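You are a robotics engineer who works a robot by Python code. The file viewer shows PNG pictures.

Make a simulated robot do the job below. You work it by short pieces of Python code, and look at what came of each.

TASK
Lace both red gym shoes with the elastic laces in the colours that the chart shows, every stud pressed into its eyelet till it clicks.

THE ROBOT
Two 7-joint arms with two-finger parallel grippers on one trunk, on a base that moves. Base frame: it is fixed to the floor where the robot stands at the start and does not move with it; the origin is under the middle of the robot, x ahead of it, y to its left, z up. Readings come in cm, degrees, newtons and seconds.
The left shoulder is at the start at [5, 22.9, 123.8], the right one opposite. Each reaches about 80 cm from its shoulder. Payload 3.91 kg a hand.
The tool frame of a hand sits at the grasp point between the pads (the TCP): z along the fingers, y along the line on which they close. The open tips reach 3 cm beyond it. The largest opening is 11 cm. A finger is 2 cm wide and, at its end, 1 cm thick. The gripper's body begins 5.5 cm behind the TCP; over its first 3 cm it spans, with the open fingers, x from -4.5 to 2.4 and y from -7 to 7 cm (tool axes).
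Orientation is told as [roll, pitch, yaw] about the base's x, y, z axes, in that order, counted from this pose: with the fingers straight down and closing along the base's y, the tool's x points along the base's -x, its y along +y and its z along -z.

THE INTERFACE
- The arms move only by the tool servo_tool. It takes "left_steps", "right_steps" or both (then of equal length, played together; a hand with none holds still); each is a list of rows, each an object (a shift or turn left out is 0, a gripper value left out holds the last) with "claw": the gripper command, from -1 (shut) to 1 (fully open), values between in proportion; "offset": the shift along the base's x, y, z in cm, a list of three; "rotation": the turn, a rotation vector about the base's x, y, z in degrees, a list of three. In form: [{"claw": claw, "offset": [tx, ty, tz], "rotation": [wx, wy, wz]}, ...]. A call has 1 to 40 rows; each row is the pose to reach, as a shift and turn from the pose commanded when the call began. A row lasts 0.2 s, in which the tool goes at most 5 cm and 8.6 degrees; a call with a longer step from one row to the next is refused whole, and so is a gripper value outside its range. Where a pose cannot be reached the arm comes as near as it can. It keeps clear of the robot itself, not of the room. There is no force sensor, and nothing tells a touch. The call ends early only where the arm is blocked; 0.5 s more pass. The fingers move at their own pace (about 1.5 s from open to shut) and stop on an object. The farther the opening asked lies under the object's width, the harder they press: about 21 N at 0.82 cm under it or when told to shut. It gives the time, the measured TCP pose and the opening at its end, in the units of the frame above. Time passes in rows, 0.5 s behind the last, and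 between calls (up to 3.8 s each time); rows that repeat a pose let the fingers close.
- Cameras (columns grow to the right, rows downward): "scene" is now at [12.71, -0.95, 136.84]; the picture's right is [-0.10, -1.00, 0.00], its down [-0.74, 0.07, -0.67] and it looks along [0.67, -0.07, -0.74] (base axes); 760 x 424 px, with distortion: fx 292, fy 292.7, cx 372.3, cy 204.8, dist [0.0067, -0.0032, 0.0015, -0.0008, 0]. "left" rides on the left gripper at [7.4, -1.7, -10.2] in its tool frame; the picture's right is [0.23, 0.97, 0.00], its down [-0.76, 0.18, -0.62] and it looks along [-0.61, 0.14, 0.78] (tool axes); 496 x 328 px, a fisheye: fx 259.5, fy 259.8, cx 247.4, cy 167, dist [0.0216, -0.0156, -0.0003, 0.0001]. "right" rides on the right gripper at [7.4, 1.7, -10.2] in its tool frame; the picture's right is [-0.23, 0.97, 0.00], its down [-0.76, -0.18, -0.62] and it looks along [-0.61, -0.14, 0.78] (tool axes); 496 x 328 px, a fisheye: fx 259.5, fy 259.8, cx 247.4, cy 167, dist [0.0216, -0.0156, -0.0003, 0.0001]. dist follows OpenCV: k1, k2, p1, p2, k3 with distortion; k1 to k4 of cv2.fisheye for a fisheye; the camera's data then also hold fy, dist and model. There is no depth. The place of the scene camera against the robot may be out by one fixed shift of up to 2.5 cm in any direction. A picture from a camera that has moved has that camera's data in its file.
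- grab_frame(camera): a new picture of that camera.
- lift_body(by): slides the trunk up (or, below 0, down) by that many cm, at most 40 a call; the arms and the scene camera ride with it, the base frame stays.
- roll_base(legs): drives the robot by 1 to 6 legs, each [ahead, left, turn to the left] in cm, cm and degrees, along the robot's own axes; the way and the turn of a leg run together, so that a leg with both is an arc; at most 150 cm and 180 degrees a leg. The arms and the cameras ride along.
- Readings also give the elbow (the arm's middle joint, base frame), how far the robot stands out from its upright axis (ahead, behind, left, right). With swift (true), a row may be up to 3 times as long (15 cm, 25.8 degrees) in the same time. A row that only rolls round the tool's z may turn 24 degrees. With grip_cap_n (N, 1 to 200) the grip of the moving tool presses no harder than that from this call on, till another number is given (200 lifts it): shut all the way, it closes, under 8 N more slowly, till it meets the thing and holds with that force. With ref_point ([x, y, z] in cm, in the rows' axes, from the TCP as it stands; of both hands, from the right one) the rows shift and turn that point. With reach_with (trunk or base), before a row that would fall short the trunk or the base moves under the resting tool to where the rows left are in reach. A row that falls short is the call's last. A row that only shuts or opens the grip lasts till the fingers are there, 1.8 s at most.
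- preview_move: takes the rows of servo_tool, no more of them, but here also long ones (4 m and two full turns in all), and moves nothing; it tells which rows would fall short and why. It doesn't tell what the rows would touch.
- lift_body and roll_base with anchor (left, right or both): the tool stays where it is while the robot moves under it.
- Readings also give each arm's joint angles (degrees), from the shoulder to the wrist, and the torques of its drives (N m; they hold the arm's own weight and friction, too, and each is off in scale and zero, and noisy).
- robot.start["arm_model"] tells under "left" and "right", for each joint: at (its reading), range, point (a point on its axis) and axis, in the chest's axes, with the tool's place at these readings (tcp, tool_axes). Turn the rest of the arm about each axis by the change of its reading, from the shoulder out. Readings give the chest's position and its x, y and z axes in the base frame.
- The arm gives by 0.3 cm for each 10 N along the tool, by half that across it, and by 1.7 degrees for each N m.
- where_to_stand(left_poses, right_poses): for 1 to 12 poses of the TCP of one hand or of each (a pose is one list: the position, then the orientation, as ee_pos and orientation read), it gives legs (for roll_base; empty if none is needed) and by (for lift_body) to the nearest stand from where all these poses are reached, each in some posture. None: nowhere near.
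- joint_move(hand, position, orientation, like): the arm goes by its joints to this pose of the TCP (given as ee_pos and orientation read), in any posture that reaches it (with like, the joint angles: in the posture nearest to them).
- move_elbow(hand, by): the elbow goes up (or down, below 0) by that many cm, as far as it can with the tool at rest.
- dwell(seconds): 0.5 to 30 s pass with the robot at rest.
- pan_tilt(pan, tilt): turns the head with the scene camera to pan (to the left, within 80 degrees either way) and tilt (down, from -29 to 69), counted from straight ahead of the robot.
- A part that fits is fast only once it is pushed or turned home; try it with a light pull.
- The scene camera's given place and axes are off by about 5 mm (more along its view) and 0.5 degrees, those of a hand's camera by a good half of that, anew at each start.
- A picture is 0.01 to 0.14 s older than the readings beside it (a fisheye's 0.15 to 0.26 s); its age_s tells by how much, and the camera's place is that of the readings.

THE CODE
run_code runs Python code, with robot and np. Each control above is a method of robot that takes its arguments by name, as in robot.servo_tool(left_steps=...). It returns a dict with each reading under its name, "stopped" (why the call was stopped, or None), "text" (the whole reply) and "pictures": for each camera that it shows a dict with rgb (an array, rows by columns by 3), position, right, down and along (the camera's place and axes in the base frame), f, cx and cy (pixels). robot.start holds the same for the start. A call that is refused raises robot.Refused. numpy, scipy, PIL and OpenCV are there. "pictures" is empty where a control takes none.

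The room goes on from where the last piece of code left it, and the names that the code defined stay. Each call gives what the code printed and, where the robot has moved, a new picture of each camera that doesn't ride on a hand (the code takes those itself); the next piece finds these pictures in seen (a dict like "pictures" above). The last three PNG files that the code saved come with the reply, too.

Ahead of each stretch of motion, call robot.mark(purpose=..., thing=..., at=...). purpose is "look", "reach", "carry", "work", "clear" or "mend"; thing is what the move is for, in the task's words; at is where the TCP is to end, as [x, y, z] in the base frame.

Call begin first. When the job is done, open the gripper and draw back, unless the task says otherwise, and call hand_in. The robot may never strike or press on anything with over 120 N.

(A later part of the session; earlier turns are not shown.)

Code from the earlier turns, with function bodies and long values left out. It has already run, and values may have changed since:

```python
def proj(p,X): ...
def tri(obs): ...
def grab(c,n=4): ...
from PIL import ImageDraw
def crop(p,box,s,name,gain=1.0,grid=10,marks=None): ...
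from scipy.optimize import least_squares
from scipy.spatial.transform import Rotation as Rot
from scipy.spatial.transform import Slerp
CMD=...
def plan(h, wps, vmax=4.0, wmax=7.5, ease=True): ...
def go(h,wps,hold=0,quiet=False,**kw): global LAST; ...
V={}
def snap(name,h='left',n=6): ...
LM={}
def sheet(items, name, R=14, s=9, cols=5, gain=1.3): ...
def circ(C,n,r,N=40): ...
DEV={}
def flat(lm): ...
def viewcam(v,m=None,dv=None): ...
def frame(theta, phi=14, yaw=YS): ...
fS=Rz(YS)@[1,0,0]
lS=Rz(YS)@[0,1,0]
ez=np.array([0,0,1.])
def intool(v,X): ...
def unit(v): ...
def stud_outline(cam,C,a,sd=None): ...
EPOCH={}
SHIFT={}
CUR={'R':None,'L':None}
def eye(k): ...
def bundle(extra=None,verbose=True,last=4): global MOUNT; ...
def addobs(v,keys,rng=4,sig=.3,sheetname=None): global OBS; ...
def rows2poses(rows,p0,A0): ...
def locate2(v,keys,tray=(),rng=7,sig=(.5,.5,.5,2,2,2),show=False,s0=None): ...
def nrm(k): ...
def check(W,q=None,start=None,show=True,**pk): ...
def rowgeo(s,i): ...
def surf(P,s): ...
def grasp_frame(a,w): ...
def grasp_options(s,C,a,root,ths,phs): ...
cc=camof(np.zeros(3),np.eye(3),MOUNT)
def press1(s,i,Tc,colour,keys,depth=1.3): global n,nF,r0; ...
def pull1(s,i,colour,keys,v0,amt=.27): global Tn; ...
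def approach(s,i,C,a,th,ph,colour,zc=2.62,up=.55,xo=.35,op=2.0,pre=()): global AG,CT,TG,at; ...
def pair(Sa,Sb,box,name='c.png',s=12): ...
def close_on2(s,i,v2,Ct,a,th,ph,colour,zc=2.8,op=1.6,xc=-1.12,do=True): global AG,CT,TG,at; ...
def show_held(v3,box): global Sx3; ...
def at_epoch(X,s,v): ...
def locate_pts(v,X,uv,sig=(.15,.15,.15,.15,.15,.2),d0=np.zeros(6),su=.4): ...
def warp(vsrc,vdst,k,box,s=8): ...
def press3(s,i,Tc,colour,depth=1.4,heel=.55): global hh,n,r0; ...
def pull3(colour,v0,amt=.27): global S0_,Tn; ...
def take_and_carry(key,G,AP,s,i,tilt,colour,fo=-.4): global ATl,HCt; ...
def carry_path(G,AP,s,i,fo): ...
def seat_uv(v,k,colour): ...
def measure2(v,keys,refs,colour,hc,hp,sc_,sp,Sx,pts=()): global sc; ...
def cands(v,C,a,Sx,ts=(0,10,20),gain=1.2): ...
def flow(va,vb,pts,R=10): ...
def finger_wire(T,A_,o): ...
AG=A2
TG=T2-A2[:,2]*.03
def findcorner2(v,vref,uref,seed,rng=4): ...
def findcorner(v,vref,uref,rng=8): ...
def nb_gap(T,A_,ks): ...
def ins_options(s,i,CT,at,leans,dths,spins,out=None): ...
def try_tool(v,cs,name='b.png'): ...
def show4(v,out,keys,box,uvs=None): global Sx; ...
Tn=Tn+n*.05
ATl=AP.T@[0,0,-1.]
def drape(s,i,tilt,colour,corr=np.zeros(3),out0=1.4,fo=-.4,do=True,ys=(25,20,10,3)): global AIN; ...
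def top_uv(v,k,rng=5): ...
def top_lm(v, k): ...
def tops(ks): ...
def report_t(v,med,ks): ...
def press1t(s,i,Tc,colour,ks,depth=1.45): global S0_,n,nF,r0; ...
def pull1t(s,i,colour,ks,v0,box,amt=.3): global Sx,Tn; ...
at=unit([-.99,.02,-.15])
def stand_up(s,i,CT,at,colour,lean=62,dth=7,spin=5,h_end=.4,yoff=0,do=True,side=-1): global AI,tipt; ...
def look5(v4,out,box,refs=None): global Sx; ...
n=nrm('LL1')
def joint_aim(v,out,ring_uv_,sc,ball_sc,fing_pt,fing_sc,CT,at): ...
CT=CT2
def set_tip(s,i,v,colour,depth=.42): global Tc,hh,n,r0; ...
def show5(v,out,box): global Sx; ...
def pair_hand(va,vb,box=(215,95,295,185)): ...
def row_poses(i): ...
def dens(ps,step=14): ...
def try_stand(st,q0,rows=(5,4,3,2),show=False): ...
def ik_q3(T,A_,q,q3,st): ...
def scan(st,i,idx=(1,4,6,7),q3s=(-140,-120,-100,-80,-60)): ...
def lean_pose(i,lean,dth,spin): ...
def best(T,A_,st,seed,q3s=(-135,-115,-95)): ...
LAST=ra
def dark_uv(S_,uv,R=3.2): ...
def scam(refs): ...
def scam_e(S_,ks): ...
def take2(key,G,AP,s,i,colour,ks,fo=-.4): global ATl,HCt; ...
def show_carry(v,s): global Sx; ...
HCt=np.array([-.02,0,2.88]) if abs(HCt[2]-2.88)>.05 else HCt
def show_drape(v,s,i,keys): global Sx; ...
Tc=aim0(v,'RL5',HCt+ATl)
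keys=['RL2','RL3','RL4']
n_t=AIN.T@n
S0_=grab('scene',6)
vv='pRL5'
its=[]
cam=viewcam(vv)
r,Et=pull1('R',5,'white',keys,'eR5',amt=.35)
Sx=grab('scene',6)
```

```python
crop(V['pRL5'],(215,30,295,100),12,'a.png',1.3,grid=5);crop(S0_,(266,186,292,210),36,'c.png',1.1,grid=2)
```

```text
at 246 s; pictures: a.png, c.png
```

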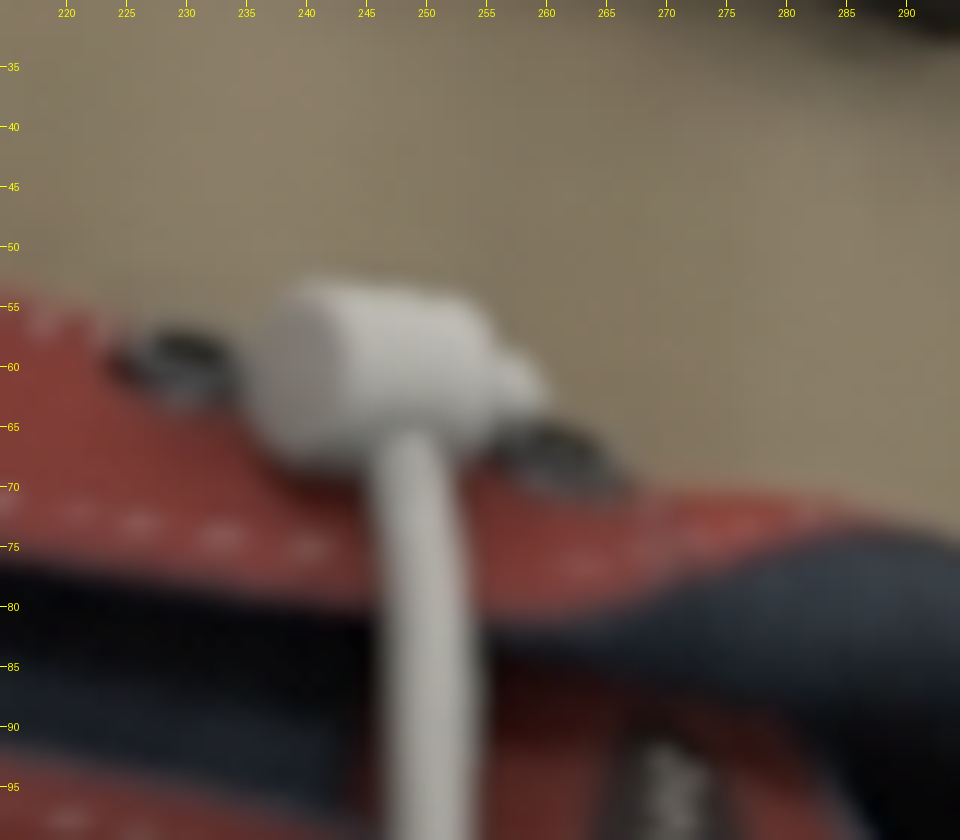

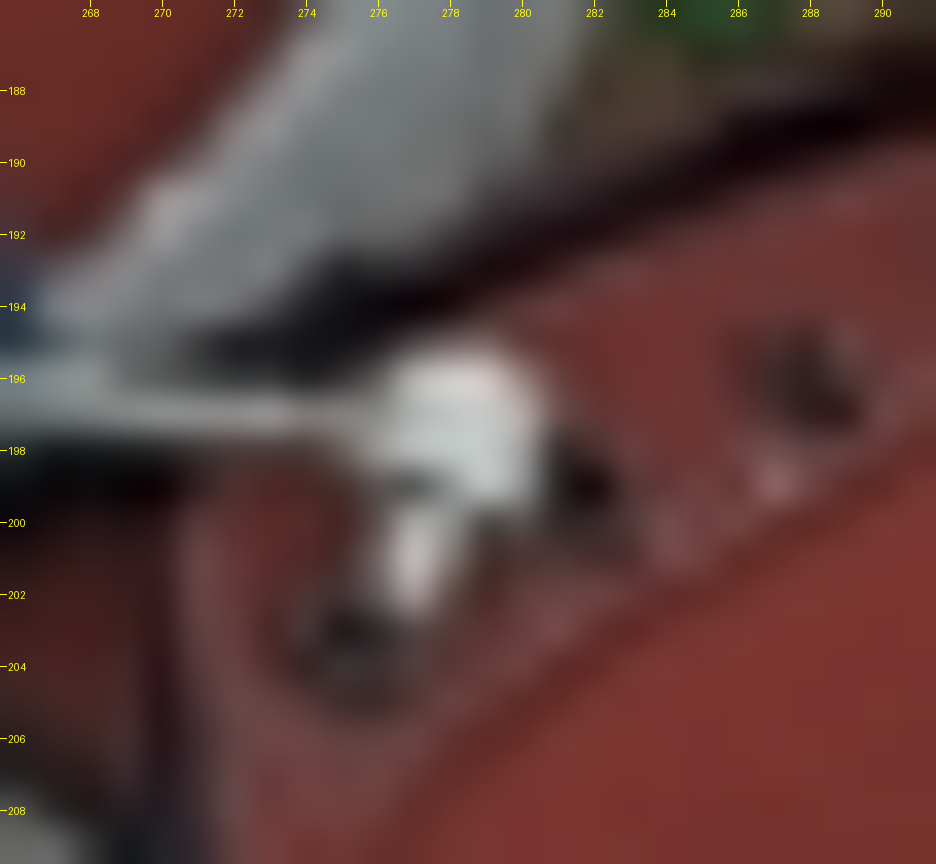

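```python
vv='pRL5'
locate_pts(vv,[eye(k) for k in['RL2','RL3','RL4','RR4','RR5']],[(151.4,108.2),(182.7,113.8),(214.7,120.2),(229.3,60.8),(261.3,68.3)],d0=DEV[vv],sig=(.3,.3,.3,.3,.3,.3))
print('eyelet in tool',intool(vv,eye('RL5')))
cam=viewcam(vv);sc=scam_e(S0_,['RR2','RR3','RR5'])
C,e1=tri([(cam,245.3,61.7),(sc,278.1,197.7)]);P,e2=tri([(cam,256.5,62.0),(sc,277.0,201.2)]);a=unit(P-C)
med,out,sg,rid=rowgeo('R',5)
print(C,e1,P,e2,np.linalg.norm(P-C),a,'over surf',C[2]-surf(C,'R'),'toe',(C-rid)@fS,'lat',(C-rid)@lS,'a in shoe',a@fS,a@lS,'elev',np.degrees(np.arcsin(a[2])))
print('to eyelet',eye(out)-C,nrm(out))
grasp_options('R',C,a,lS+ez*.2,(-10,-20,-30),(0,14,25))
```

```text
pRL5 [0.23 0.7  0.8  0.06 0.02 0.24] [-0.1  1.2  0.1  0.7 -0.5 -1.5  1.9 -0.4 -1.4  0.1]
eyelet in tool [ 0.14 -0.04  3.32]
scene shift [ 0.86 -0.23] [0.65 1.34]
[63.61 -3.18 89.35] [0.0, 0.0] [62.8  -3.39 89.13] [0.02, 0.02] 0.8646911304140508 [-0.94 -0.24 -0.25] over surf [0.55] toe 1.1430907512609907 lat -1.6592036626068174 a in shoe -0.8887488661718898 -0.3809433757020185 elev -14.771563091268002
to eyelet [-1.21  0.   -0.53] [-0.04 -0.68  0.73]
th -10 ph 0 gamma 79 zc 2.95 root roll -4 yaw 196 wall 26.4 shelf 17.0
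th -10 ph 14 gamma 67 zc 2.95 root roll -10 yaw 200 wall 26.5 shelf 13.5
th -10 ph 25 gamma 58 zc 3.20 root roll -17 yaw 206 wall 26.4 shelf 11.2
th -20 ph 0 gamma 84 zc 2.80 root roll -13 yaw 196 wall 28.2 shelf 17.2
th -20 ph 14 gamma 72 zc 2.75 root roll -19 yaw 202 wall 28.3 shelf 13.8
th -20 ph 25 gamma 64 zc 3.10 root roll -26 yaw 208 wall 28.4 shelf 11.6
th -30 ph 0 gamma 88 zc 2.70 root roll -22 yaw 195 wall 30.0 shelf 17.3
th -30 ph 14 gamma 78 zc 2.70 root roll -28 yaw 201 wall 30.1 shelf 14.2
th -30 ph 25 gamma 70 zc 3.05 root roll -34 yaw 207 wall 30.5 shelf 12.1
at 246 s; pictures: none, as the robot has not moved
```

```python
FB=np.array([[x,y,z] for x in(-1,0,1) for y in(0,.5,1) for z in(1,2,3)])
def fing_pts(T,A_,o):
    P=np.vstack([FB+[0,o/2,0],(FB+[0,o/2,0])*[1,-1,1]]);return P@A_.T+T
def path_gap(W,s,**pk):
    rows,end=plan('left',W,**pk);ps=rows2poses(rows,*CMD['left'][:2]);o=[]
    for (T_,A_),rw in zip(ps,rows):
        P=fing_pts(T_,A_,(rw['claw']+1)*5.5);m=np.abs((P-rowgeo(s,3)[3])@lS)<2.6
        o.append(round(float((P[m,2]-surf(P[m],s)).min()),1) if m.any() else 9)
    return o
def release_R(i,C,a,th,ph,colour,hgt=2.4,do=True,open_to=1.15,shift=None):
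    s='R';shift=fS*.1-AIN[:,2]*.4+ez*.2 if shift is None else shift
    A2=grasp_frame(a,-frame(th,ph)[:,2]);T2=C-A2@[-1.13+-.0,0,2.8+hgt]+A2[:,0]*.3
    T0=Tn+n*.15;T1=T0+shift-AIN[:,2]*1.3;sl=Slerp([0,1],Rot.from_matrix([AIN,A2]))
    W=[(T1,AIN,open_to,.4),(T1*.6+T2*.4+ez*.7,sl(.35).as_matrix(),1.7),(T2,A2,2.3)]
    check(W);print(path_gap(W,s))
    if not do: return
    robot.mark(purpose='clear',thing=colour+' lace',at=T1.tolist())
    go('left',[(T0,AIN,None),(T0,AIN,open_to)],quiet=True)
    robot.mark(purpose='reach',thing=colour+' lace, loose stud',at=T2.tolist())
    r=go('left',W,hold=2);v='l'+s+str(i);snap(v);print(r['left_elbow'])
    e=s+str(len(SHIFT)+1);SHIFT[e]=SHIFT[CUR[s]].copy();CUR[s]=e;EPOCH[v]=dict(CUR)
    cam=viewcam(v);u,w=proj(cam,C)[0].astype(int)
    crop(V[v],(max(0,u-90),max(0,w-70),u+90,w+70),6,'a.png',1.5,grid=10,marks=proj(cam,[eye(s+c_+'%d'%j) for j in range(1,6) for c_ in'LR']))
    return v
release_R(5,C,a,-18,14,'white',do=False)
```

```text
21 {'wall': 8.1, 'shoe': 2.9, 'shelf': 13.0, 'box': 9.0, 'elbow': 12.0, 'ikerr': 0.0} [  83.   57.  -83.   86. -103.  112.   59.]
[2.2, 4.0, 3.1, 2.5, 2.1, 1.9, 1.7, 1.6, 1.5, 1.4, 1.4, 1.4, 1.5, 1.5, 1.7, 1.9, 2.0, 2.1, 2.2, 2.4, 2.7]
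at 246 s; pictures: none, as the robot has not moved
```

```python
def preview(W,**pk):
    rows,end=plan('left',W,**pk);r_=robot.preview_move(left_steps=rows);print(r_['text'][:900]);return r_
A2=grasp_frame(a,-frame(-18,14)[:,2]);T2=C-A2@[-1.13,0,5.2]+A2[:,0]*.3;T1=Tn+n*.15+fS*.1-AIN[:,2]*1.7+ez*.2;sl=Slerp([0,1],Rot.from_matrix([AIN,A2]))
W=[(T1,AIN,1.15,.4),(T1*.6+T2*.4+ez*.7,sl(.35).as_matrix(),1.7),(T2,A2,2.3)]
T3=C-A2@[-1.13,0,2.8];T4,A4=lean_pose(5,64,6,22)
r_=preview(W+[(T3,A2,2),(T4+nrm('RR5'),A4,2),(T4,A4,2)])
print([k for k in r_])
```

```text
every row is in reach
['stopped', 'text', 'every row is in reach', 'pictures']
at 246 s; pictures: scene
```

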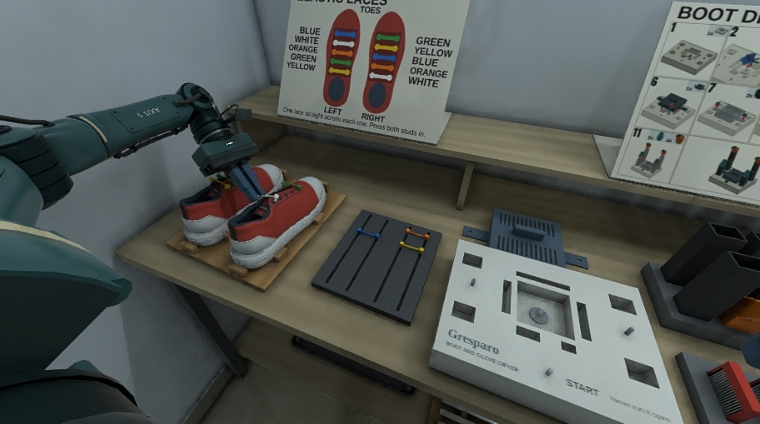

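```python
v=release_R(5,C,a,-18,14,'white')
Sx=grab('scene',8);crop(Sx,(255,178,305,215),22,'c.png',1.2,grid=5)
```

```text
21 {'wall': 8.1, 'shoe': 2.9, 'shelf': 13.0, 'box': 9.0, 'elbow': 12.0, 'ikerr': 0.0} [  83.   57.  -83.   86. -103.  112.   59.]
[2.2, 4.0, 3.1, 2.5, 2.1, 1.9, 1.7, 1.6, 1.5, 1.4, 1.4, 1.4, 1.5, 1.5, 1.7, 1.9, 2.0, 2.1, 2.2, 2.4, 2.7]
t 251.6 rows 23 stop None pos [66.01, -4.55, 94.25] err [ 0.14 -0.12  0.17] [0.15 0.11 0.16] open 2.3 q [89.2, 57.2, -89.9, 84.9, -99.6, 110.4, 58.9] chest z 112.41
[45.28, 6.35, 112.12]
at 252 s; pictures: scene, a.png, c.png
```

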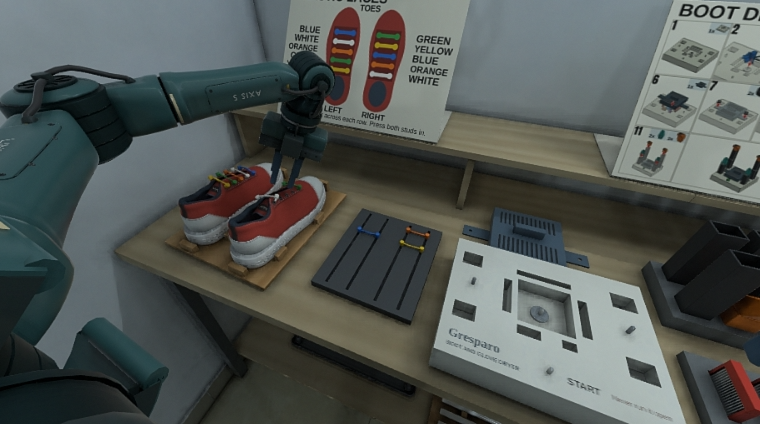

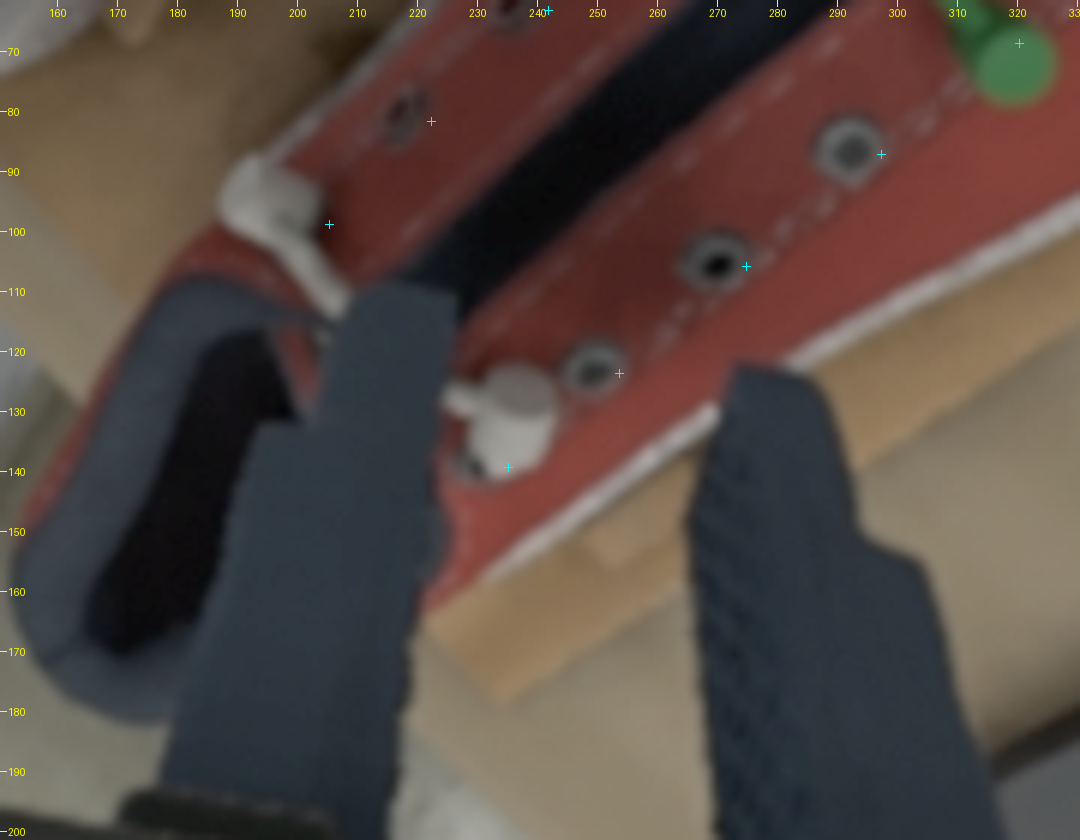

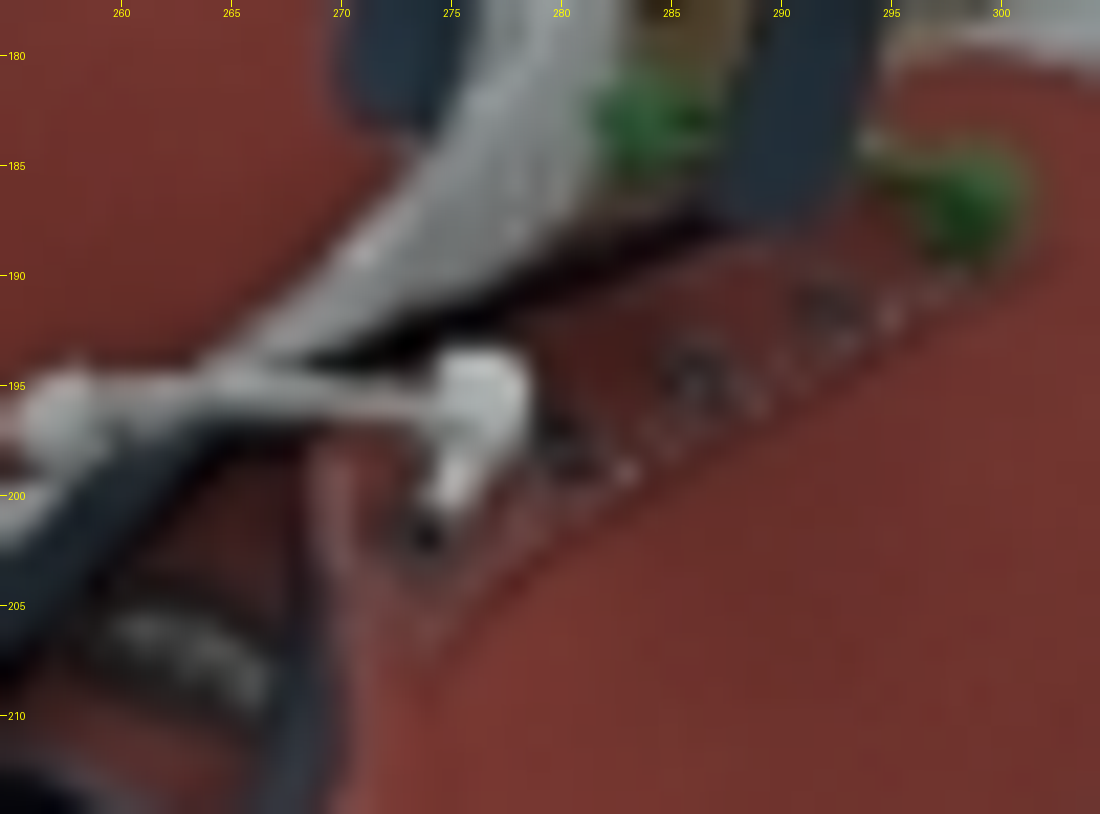

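```python
def refit_shoe(v,keys,rng=8):
    locate2(v,keys,rng=rng,sig=(.3,.3,.3,.2,.2,.3));addobs(v,keys,rng=2)
    e=np.array(V[v]['ee'][0])-V[v]['cmd'][0];SHIFT[CUR['R']][:2]-=(DEV[v][:3]-e*.7)[:2];DEV[v][:2]=e[:2]*.7
    bundle(flat,verbose=False);print(CUR['R'],SHIFT[CUR['R']],DEV[v],'read',e)
def fit_lying(C0,a0,obs):
    # obs: (cam, offset along the axis, (u,v), sigma)
    def f(x):
        a_=unit(x[3:]);return np.r_[np.concatenate([(proj(c_,x[:3]+a_*o)[0]-uv)/s_ for c_,o,uv,s_ in obs]),(np.linalg.norm(x[3:])-1)*10,(a_-a0)/.3]
    r_=least_squares(f,np.r_[C0,a0]);C_=r_.x[:3];a_=unit(r_.x[3:]);print('C',C_,'a',a_,'elev %.0f'%np.degrees(np.arcsin(a_[2])),'over surf',(C_[2]-surf(C_,'R')).round(2),'res',r_.fun[:-4].round(1));return C_,a_
def show_fit(v,C,a,S_,sc,gain=1.2):
    cam=viewcam(v);sheet([(V[v],'fit',proj(cam,C)[0],stud_outline(cam,C,a)),(V[v],'raw',proj(cam,C)[0],[]),(S_,'scene',proj(sc,C)[0],stud_outline(sc,C,a))],'a.png',R=14,s=15,cols=3,gain=gain)
refit_shoe(v,['RR2','RR3','RR4','RL4'])
cam=viewcam(v);sc=scam([('RR2',292.1,191.6,0),('RR3',286.1,194.8,0),('RR5',273.7,201.9,0)])
C,a=fit_lying(C,a,[(cam,-.4,(237.0,126.6),.4),(cam,0,(236.1,131.2),.5),(sc,0,(276.4,195.7),.3),(sc,.81,(275.1,199.5),.3)])
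show_fit(v,C,a,Sx,sc)
grasp_options('R',C,a,lS+ez*.2,(-15,-22,-30),(8,14,20))
```

```text
R13 [-0.3   0.22 -0.02 -0.02 -0.01  0.73] [ 0.06 -0.03  0.15  0.   -0.   -0.03] read [ 0.14 -0.12  0.17]
C [63.46 -2.89 89.44] a [-0.93 -0.27 -0.26] elev -15 over surf [0.59] res [ 0.2  0.8  0.1 -0.9 -1.2  0.8  0.6 -1. ]
th -15 ph 8 gamma 75 zc 2.75 root roll -12 yaw 201 wall 27.0 shelf 15.4
th -15 ph 14 gamma 70 zc 2.75 root roll -16 yaw 203 wall 27.1 shelf 14.0
th -15 ph 20 gamma 65 zc 2.90 root roll -19 yaw 206 wall 27.0 shelf 12.7
th -22 ph 8 gamma 79 zc 2.65 root roll -18 yaw 201 wall 28.3 shelf 15.6
th -22 ph 14 gamma 74 zc 2.65 root roll -22 yaw 204 wall 28.3 shelf 14.3
th -22 ph 20 gamma 70 zc 2.85 root roll -25 yaw 207 wall 28.5 shelf 13.0
th -30 ph 8 gamma 83 zc 2.60 root roll -25 yaw 200 wall 29.8 shelf 15.9
th -30 ph 14 gamma 79 zc 2.65 root roll -28 yaw 203 wall 29.9 shelf 14.6
th -30 ph 20 gamma 75 zc 2.80 root roll -32 yaw 205 wall 30.1 shelf 13.4
at 252 s; pictures: a.png
```

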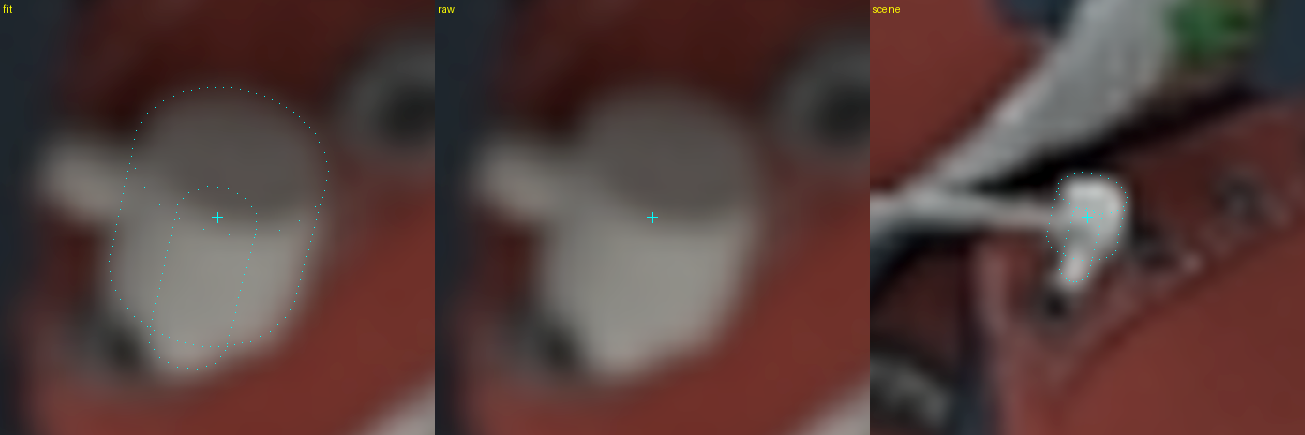

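```python
v2=approach('R',5,C,a,-22,12,'white',zc=2.8,up=.55)
locate2(v2,['RR2','RR3'],rng=5,sig=(.15,.15,.15,.15,.15,.2),show=True)
cam2=viewcam(v2)
crop(V[v2],(190,70,330,180),7,'b.png',1.4,grid=10,marks=proj(cam2,[eye('RR%d'%j) for j in range(2,6)]))
Sx2=grab('scene',8);sc=scam([('RR2',292.1,191.6,0),('RR3',286.1,194.8,0),('RR5',273.7,201.9,0)]);show_fit(v2,C,a,Sx2,sc);print(intool(v2,C),proj(cam2,C),proj(cam2,C-a*.4))
```

```text
tip gap at grasp (open) 0.27 at [-0.97  0.    0.25]
3 {'wall': 28.4, 'shoe': 9.7, 'shelf': 13.6, 'box': 9.0, 'elbow': 17.4, 'ikerr': 0.0} [  87.   59.  -92.   90. -104.  108.   64.]
t 252.7 rows 5 stop None pos [65.35, -3.85, 92.7] err [ 0.08 -0.18  0.17] [-0.09  0.11 -0.02] open 1.97 q [87.7, 59.0, -91.9, 89.5, -103.6, 107.6, 63.7] chest z 112.75
gR5 [ 0.02 -0.15  0.15 -0.   -0.    0.05] res 2.8
[-1.44 -0.07  3.55] [[239.46 145.35]] [[240.78 141.18]]
at 253 s; pictures: scene, b.png, a.png
```

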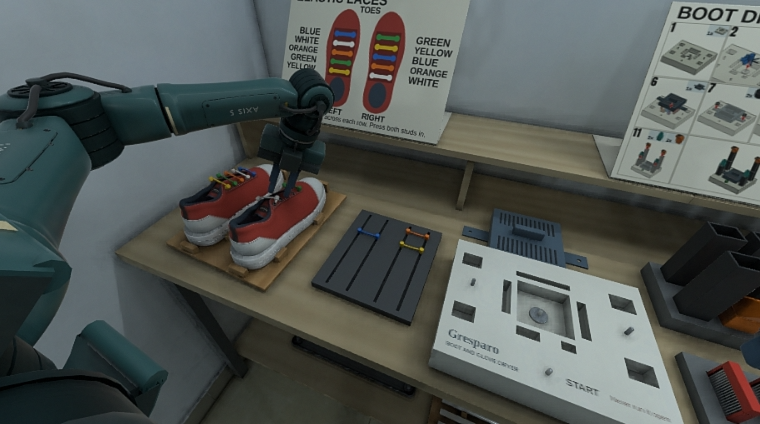

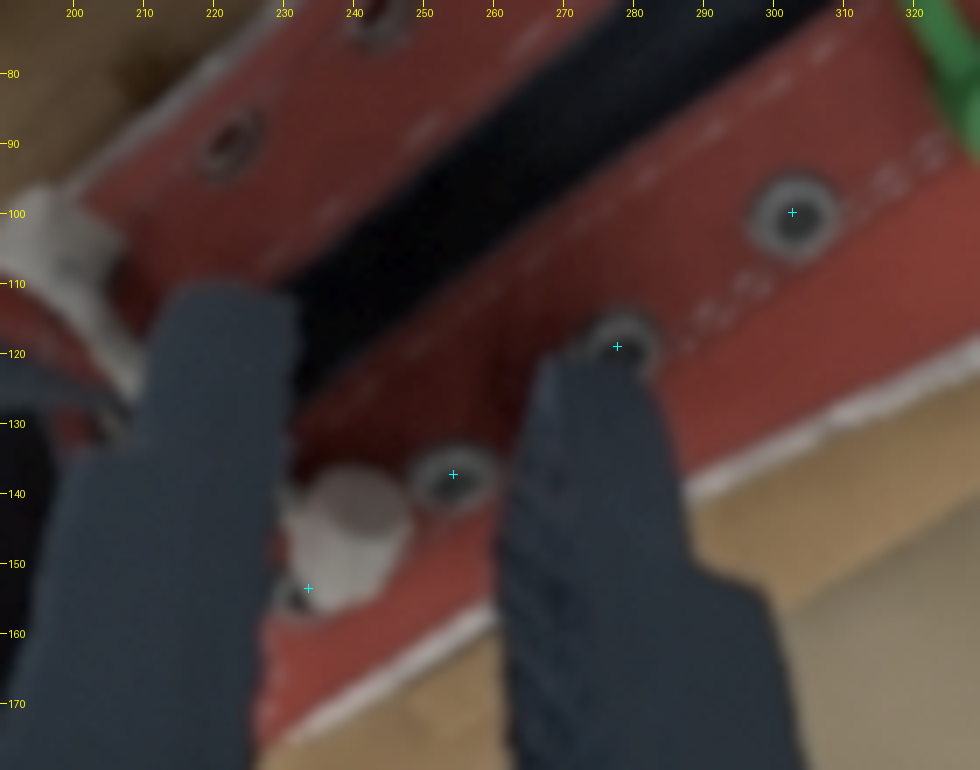

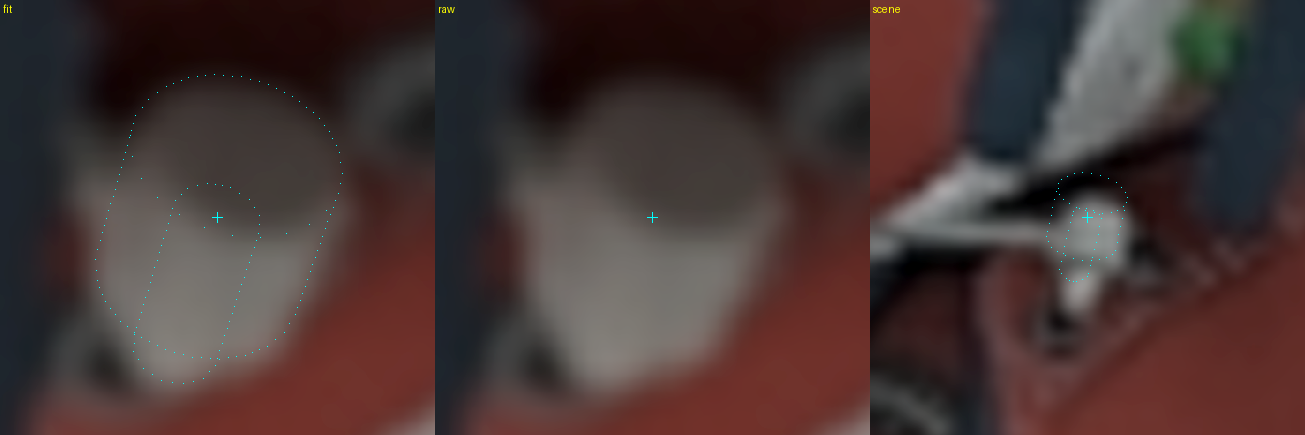

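```python
close_on2('R',5,v2,[-1.45,-.05,3.55],a,-22,12,'white',zc=2.8,do=False)
v3=close_on2('R',5,v2,[-1.45,-.05,3.55],a,-22,12,'white',zc=2.8)
show_held(v3,(258,180,296,212))
```

```text
tip gap 0.24 [-1.   -0.45  3.  ] tip gap 0.22 [-0.5  -0.45  3.  ] at [-0.97  0.    0.25] gamma 76 turn 0.0
tip gap 0.24 [-1.   -0.45  3.  ] tip gap 0.22 [-0.5  -0.45  3.  ] at [-0.97  0.    0.25] gamma 76 turn 0.0
t 254.3 rows 6 stop None pos [65.02, -3.4, 92.02] err [0.18 0.05 0.16] [-0.05  0.02 -0.02] open 0.01 q [87.1, 59.8, -92.1, 90.4, -104.0, 106.9, 64.0] chest z 112.75
force [-1.18  0.41  2.82]
at 254 s; pictures: scene, c.png, a.png
```

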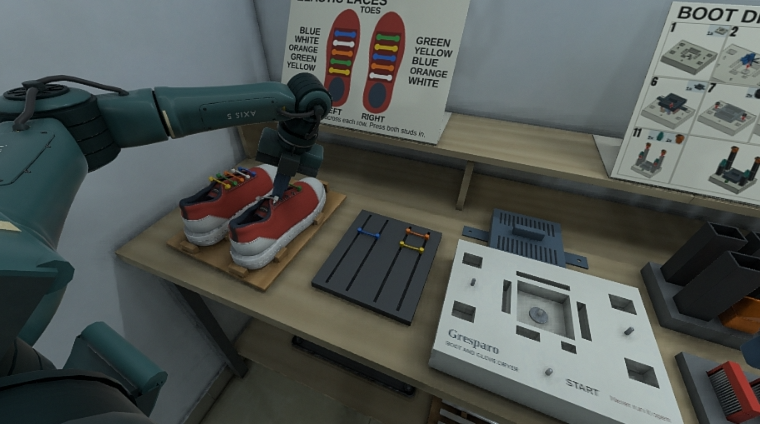

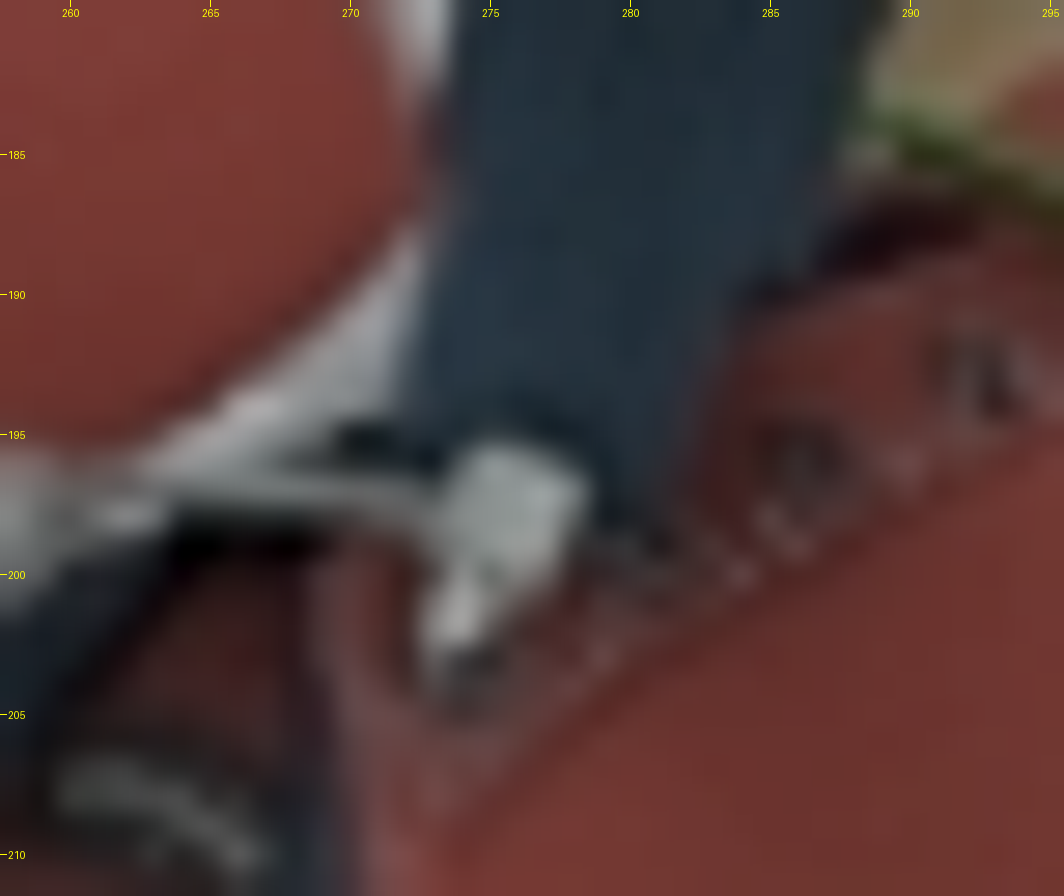

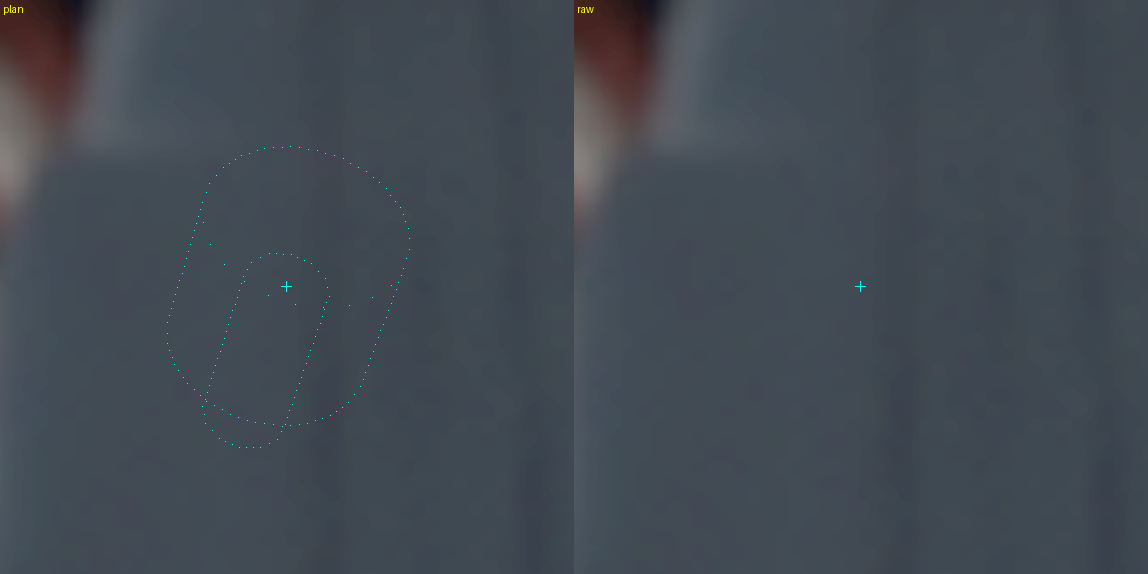

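```python
robot.mark(purpose='mend',thing='white lace, loose stud',at=TG.tolist())
go('left',[(TG,AG,1.7)],hold=1)
v2='g2R5';snap(v2);EPOCH[v2]=dict(CUR)
cam2=viewcam(v2)
crop(V[v2],(190,70,330,180),7,'b.png',1.5,grid=10,marks=proj(cam2,[eye('RR%d'%j) for j in range(2,6)]+[eye('RL3'),eye('RL4')]))
Sx2=grab('scene',8);crop(Sx2,(258,180,296,212),28,'c.png',1.3,grid=5)
sheet([(V[v2],'plan',proj(cc,CT)[0],stud_outline(cc,CT,at)),(V[v2],'raw',proj(cc,CT)[0],[])],'a.png',R=20,s=14,cols=2,gain=1.7);print(proj(cc,CT))
```

```text
t 255.3 rows 2 stop None pos [64.85, -3.63, 92.03] err [ 0.01 -0.18  0.17] [-0.05  0.02 -0.02] open 1.69 q [87.1, 59.9, -92.1, 90.7, -103.9, 107.0, 64.2] chest z 112.75
[[241.57 148.1 ]]
at 255 s; pictures: scene, b.png, c.png, a.png
```

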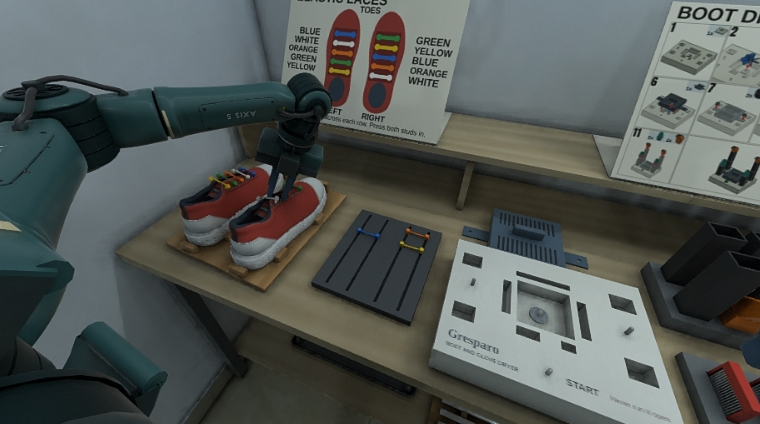

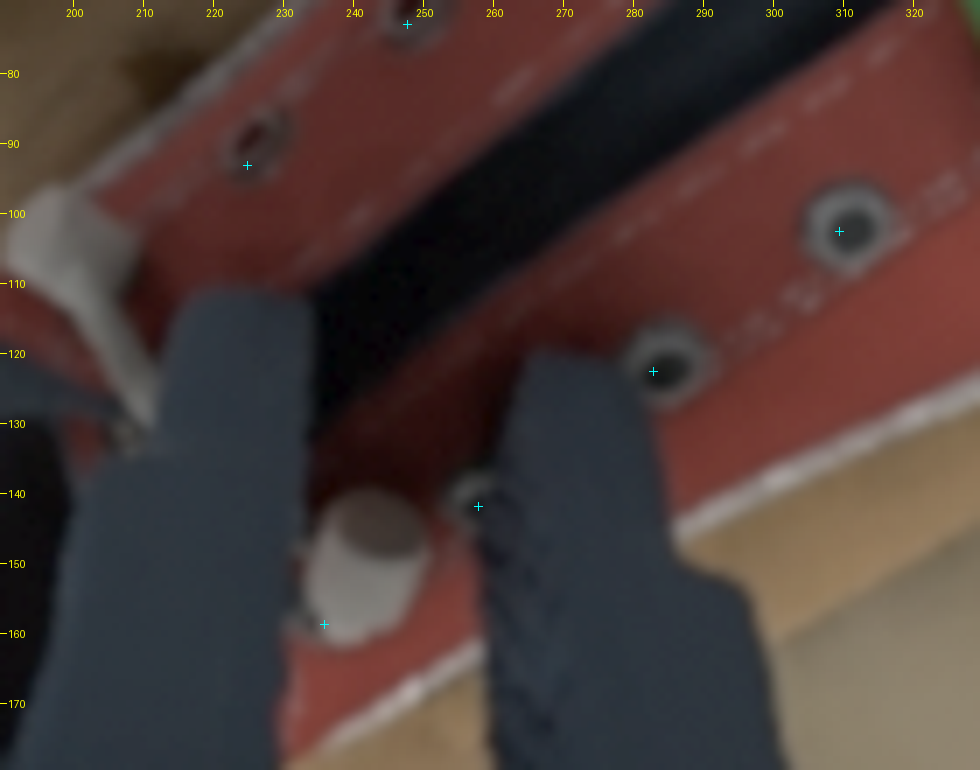

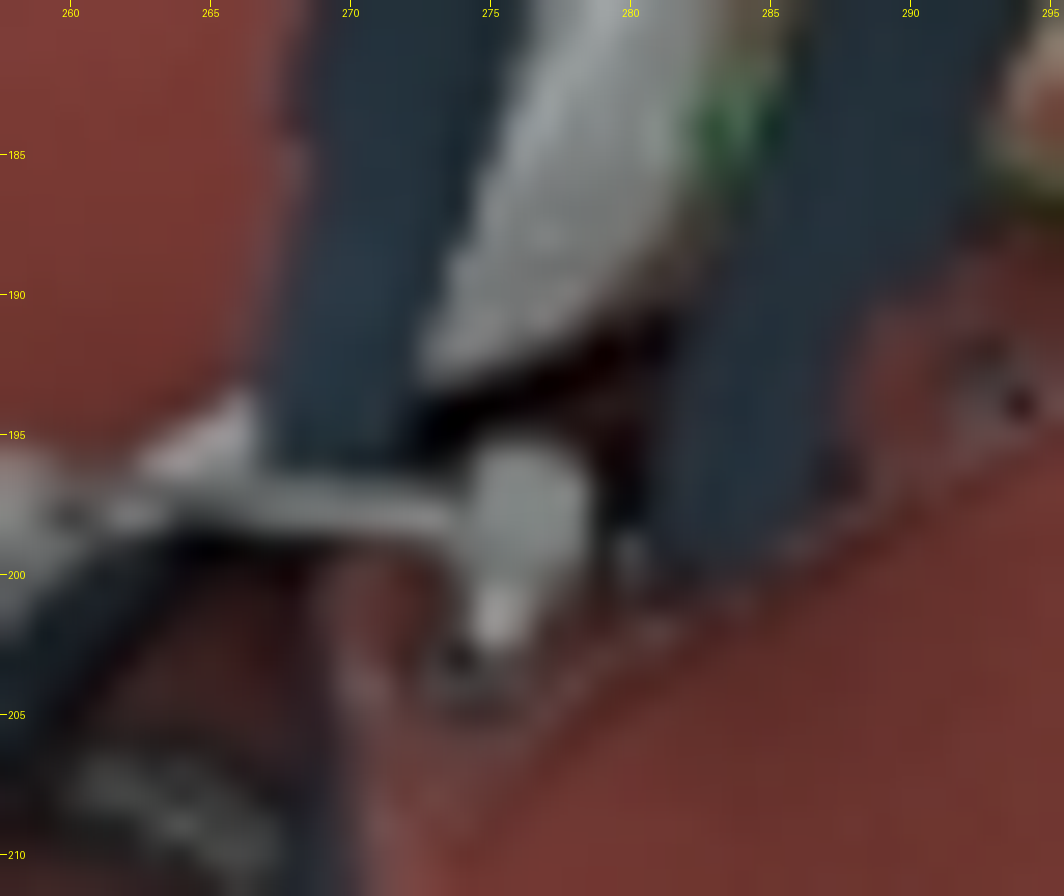

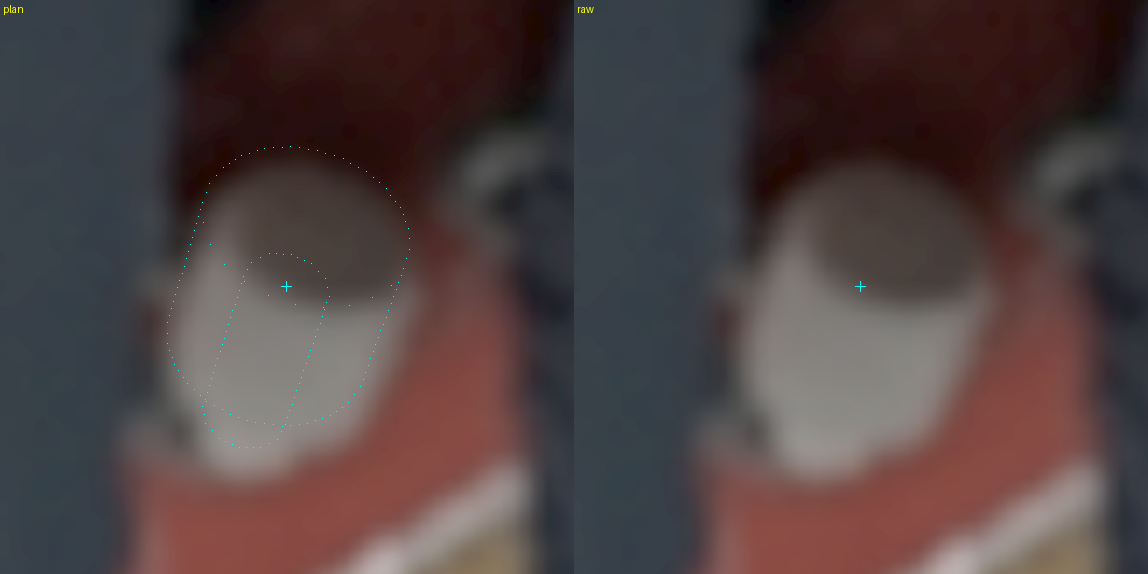

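```python
def scene_now(S_):
    c_=dict(viewcam('S11'));c_['position']=c_['position']+[0,0,LAST['chest position'][2]-112.62];return c_
def overlay(S_,c_,polys,box,s=28,name='c.png',gain=1.5):
    im=crop(S_,box,s,name,gain,grid=5);d=ImageDraw.Draw(im)
    for P in polys:
        for u,w in P: X=(u-box[0]+.5)*s;Y=(w-box[1]+.5)*s;d.ellipse([X-1,Y-1,X+1,Y+1],fill='cyan')
    im.save(name)
locate_pts(v2,[eye(k) for k in['RR2','RR3','RL4']],[(310.6,101.9),(284.4,121.7),(226,90.4)],d0=np.array([.08,-.12,.16,0,0,0]))
sc=scene_now(Sx2)
for k in['RR2','RR5']: print(k,proj(sc,eye(k)),dark_uv(Sx2,proj(sc,eye(k))[0]))
Tt=V[v2]['cmd'][0]+DEV[v2][:3]
cam2=viewcam(v2)
C2,a2=fit_lying(C,a,[(cam2,-.4,(243.4,144.9),.4),(cam2,0,(242.1,149.7),.5),(cam2,.81,(238.9,158.3),.6),(sc,0,(276.2,197.8),.3),(sc,.81,(275.2,201.5),.3)])
print(intool(v2,C2),AG.T@a2)
overlay(Sx2,sc,[proj(sc,L) for L in finger_wire(Tt,AG,.85)]+stud_outline(sc,C2,a2)+[proj(sc,circ(eye(k),nrm(k),.4)) for k in['RR2','RR5']],(258,180,298,212))
```

```text
g2R5 [-0.1  -0.01  0.04  0.04  0.03  0.33] [ 0.5 -1.5 -0.8 -1.1  0.3  2.8]
RR2 [[291.64 193.93]] [291.36 190.97]
RR5 [[273.13 204.48]] [275.49 199.62]
C [63.45 -2.88 89.54] a [-0.92 -0.32 -0.24] elev -14 over surf [0.67] res [ 0.5  0.4  0.4 -0.1  1.5  0.1 -2.8  0.5 -1.5 -1.2]
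[-1.05  0.03  2.55] [-0.98  0.03  0.21]
at 255 s; pictures: c.png
```

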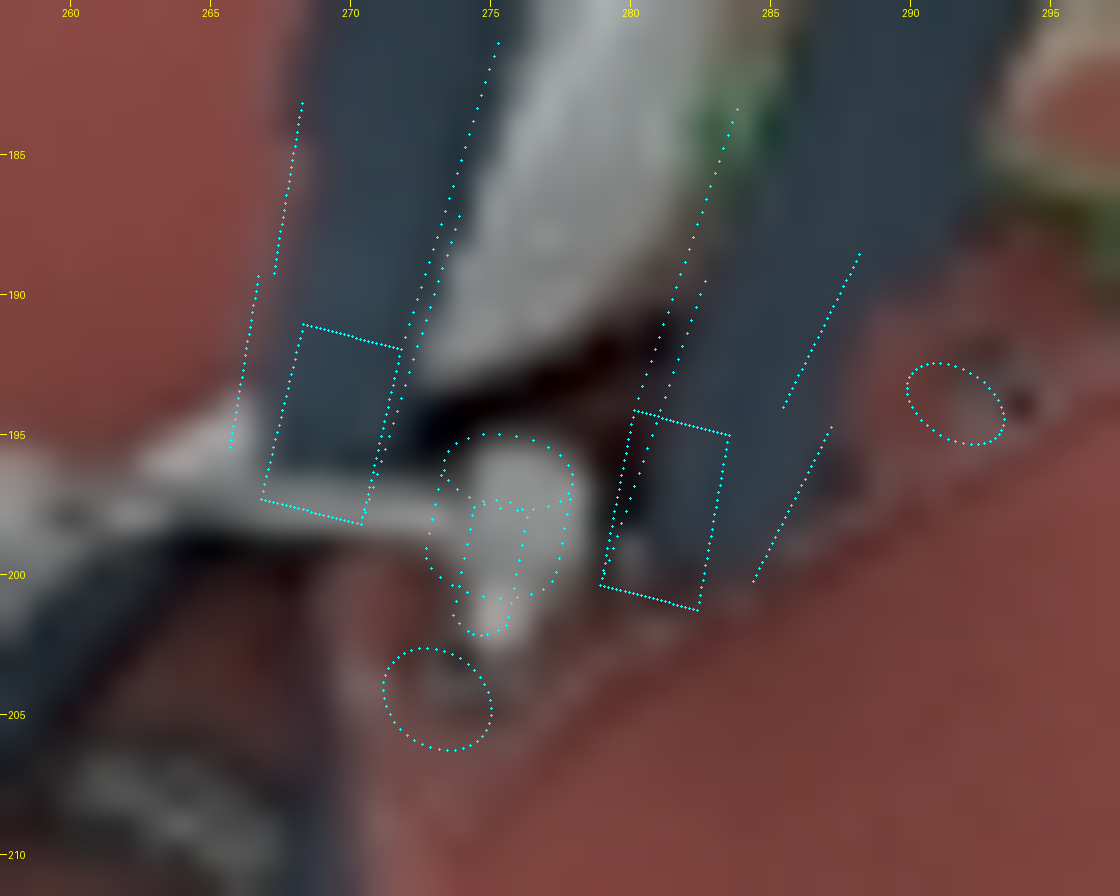

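```python
sc['cx']+=1.1;sc['cy']-=1.0
C2,a2=fit_lying(C,a,[(cam2,-.4,(243.4,144.9),.4),(cam2,0,(242.1,149.7),.5),(cam2,.81,(238.9,158.3),.6),(sc,0,(276.2,197.8),.3),(sc,.81,(275.2,201.5),.3)])
print(intool(v2,C2),AG.T@a2)
overlay(Sx2,sc,[proj(sc,L) for L in finger_wire(Tt,AG,.85)]+stud_outline(sc,C2,a2)+[proj(sc,circ(eye(k),nrm(k),.4)) for k in['RR2','RR5']],(258,180,298,212))
sheet([(V[v2],'fit',proj(cam2,C2)[0],stud_outline(cam2,C2,a2))]+[(V[k],k,proj(cc,CT)[0],stud_outline(cc,CT,at)) for k in V if k[0]=='c' and len(k)<=4 and 'cmd' in V[k] and k!='cR5'][:7],'a.png',R=16,s=9,cols=4,gain=1.8)
print([(k,V[k]['open']) for k in V if k[0]=='c' and 'cmd' in V[k]])
```

```text
C [63.3  -2.86 89.35] a [-0.93 -0.28 -0.22] elev -12 over surf [0.46] res [ 0.1  0.4 -0.4 -0.3 -0.  -0.3 -0.1  0.9  0.6 -0.9]
[-1.18  0.03  2.75] [-0.98 -0.01  0.21]
[('cL4', 0.72), ('cL3', 0.78), ('cL2', 0.89), ('cL2b', 0.74), ('cL1', 0.76), ('cR5', 0.01)]
at 255 s; pictures: c.png, a.png
```

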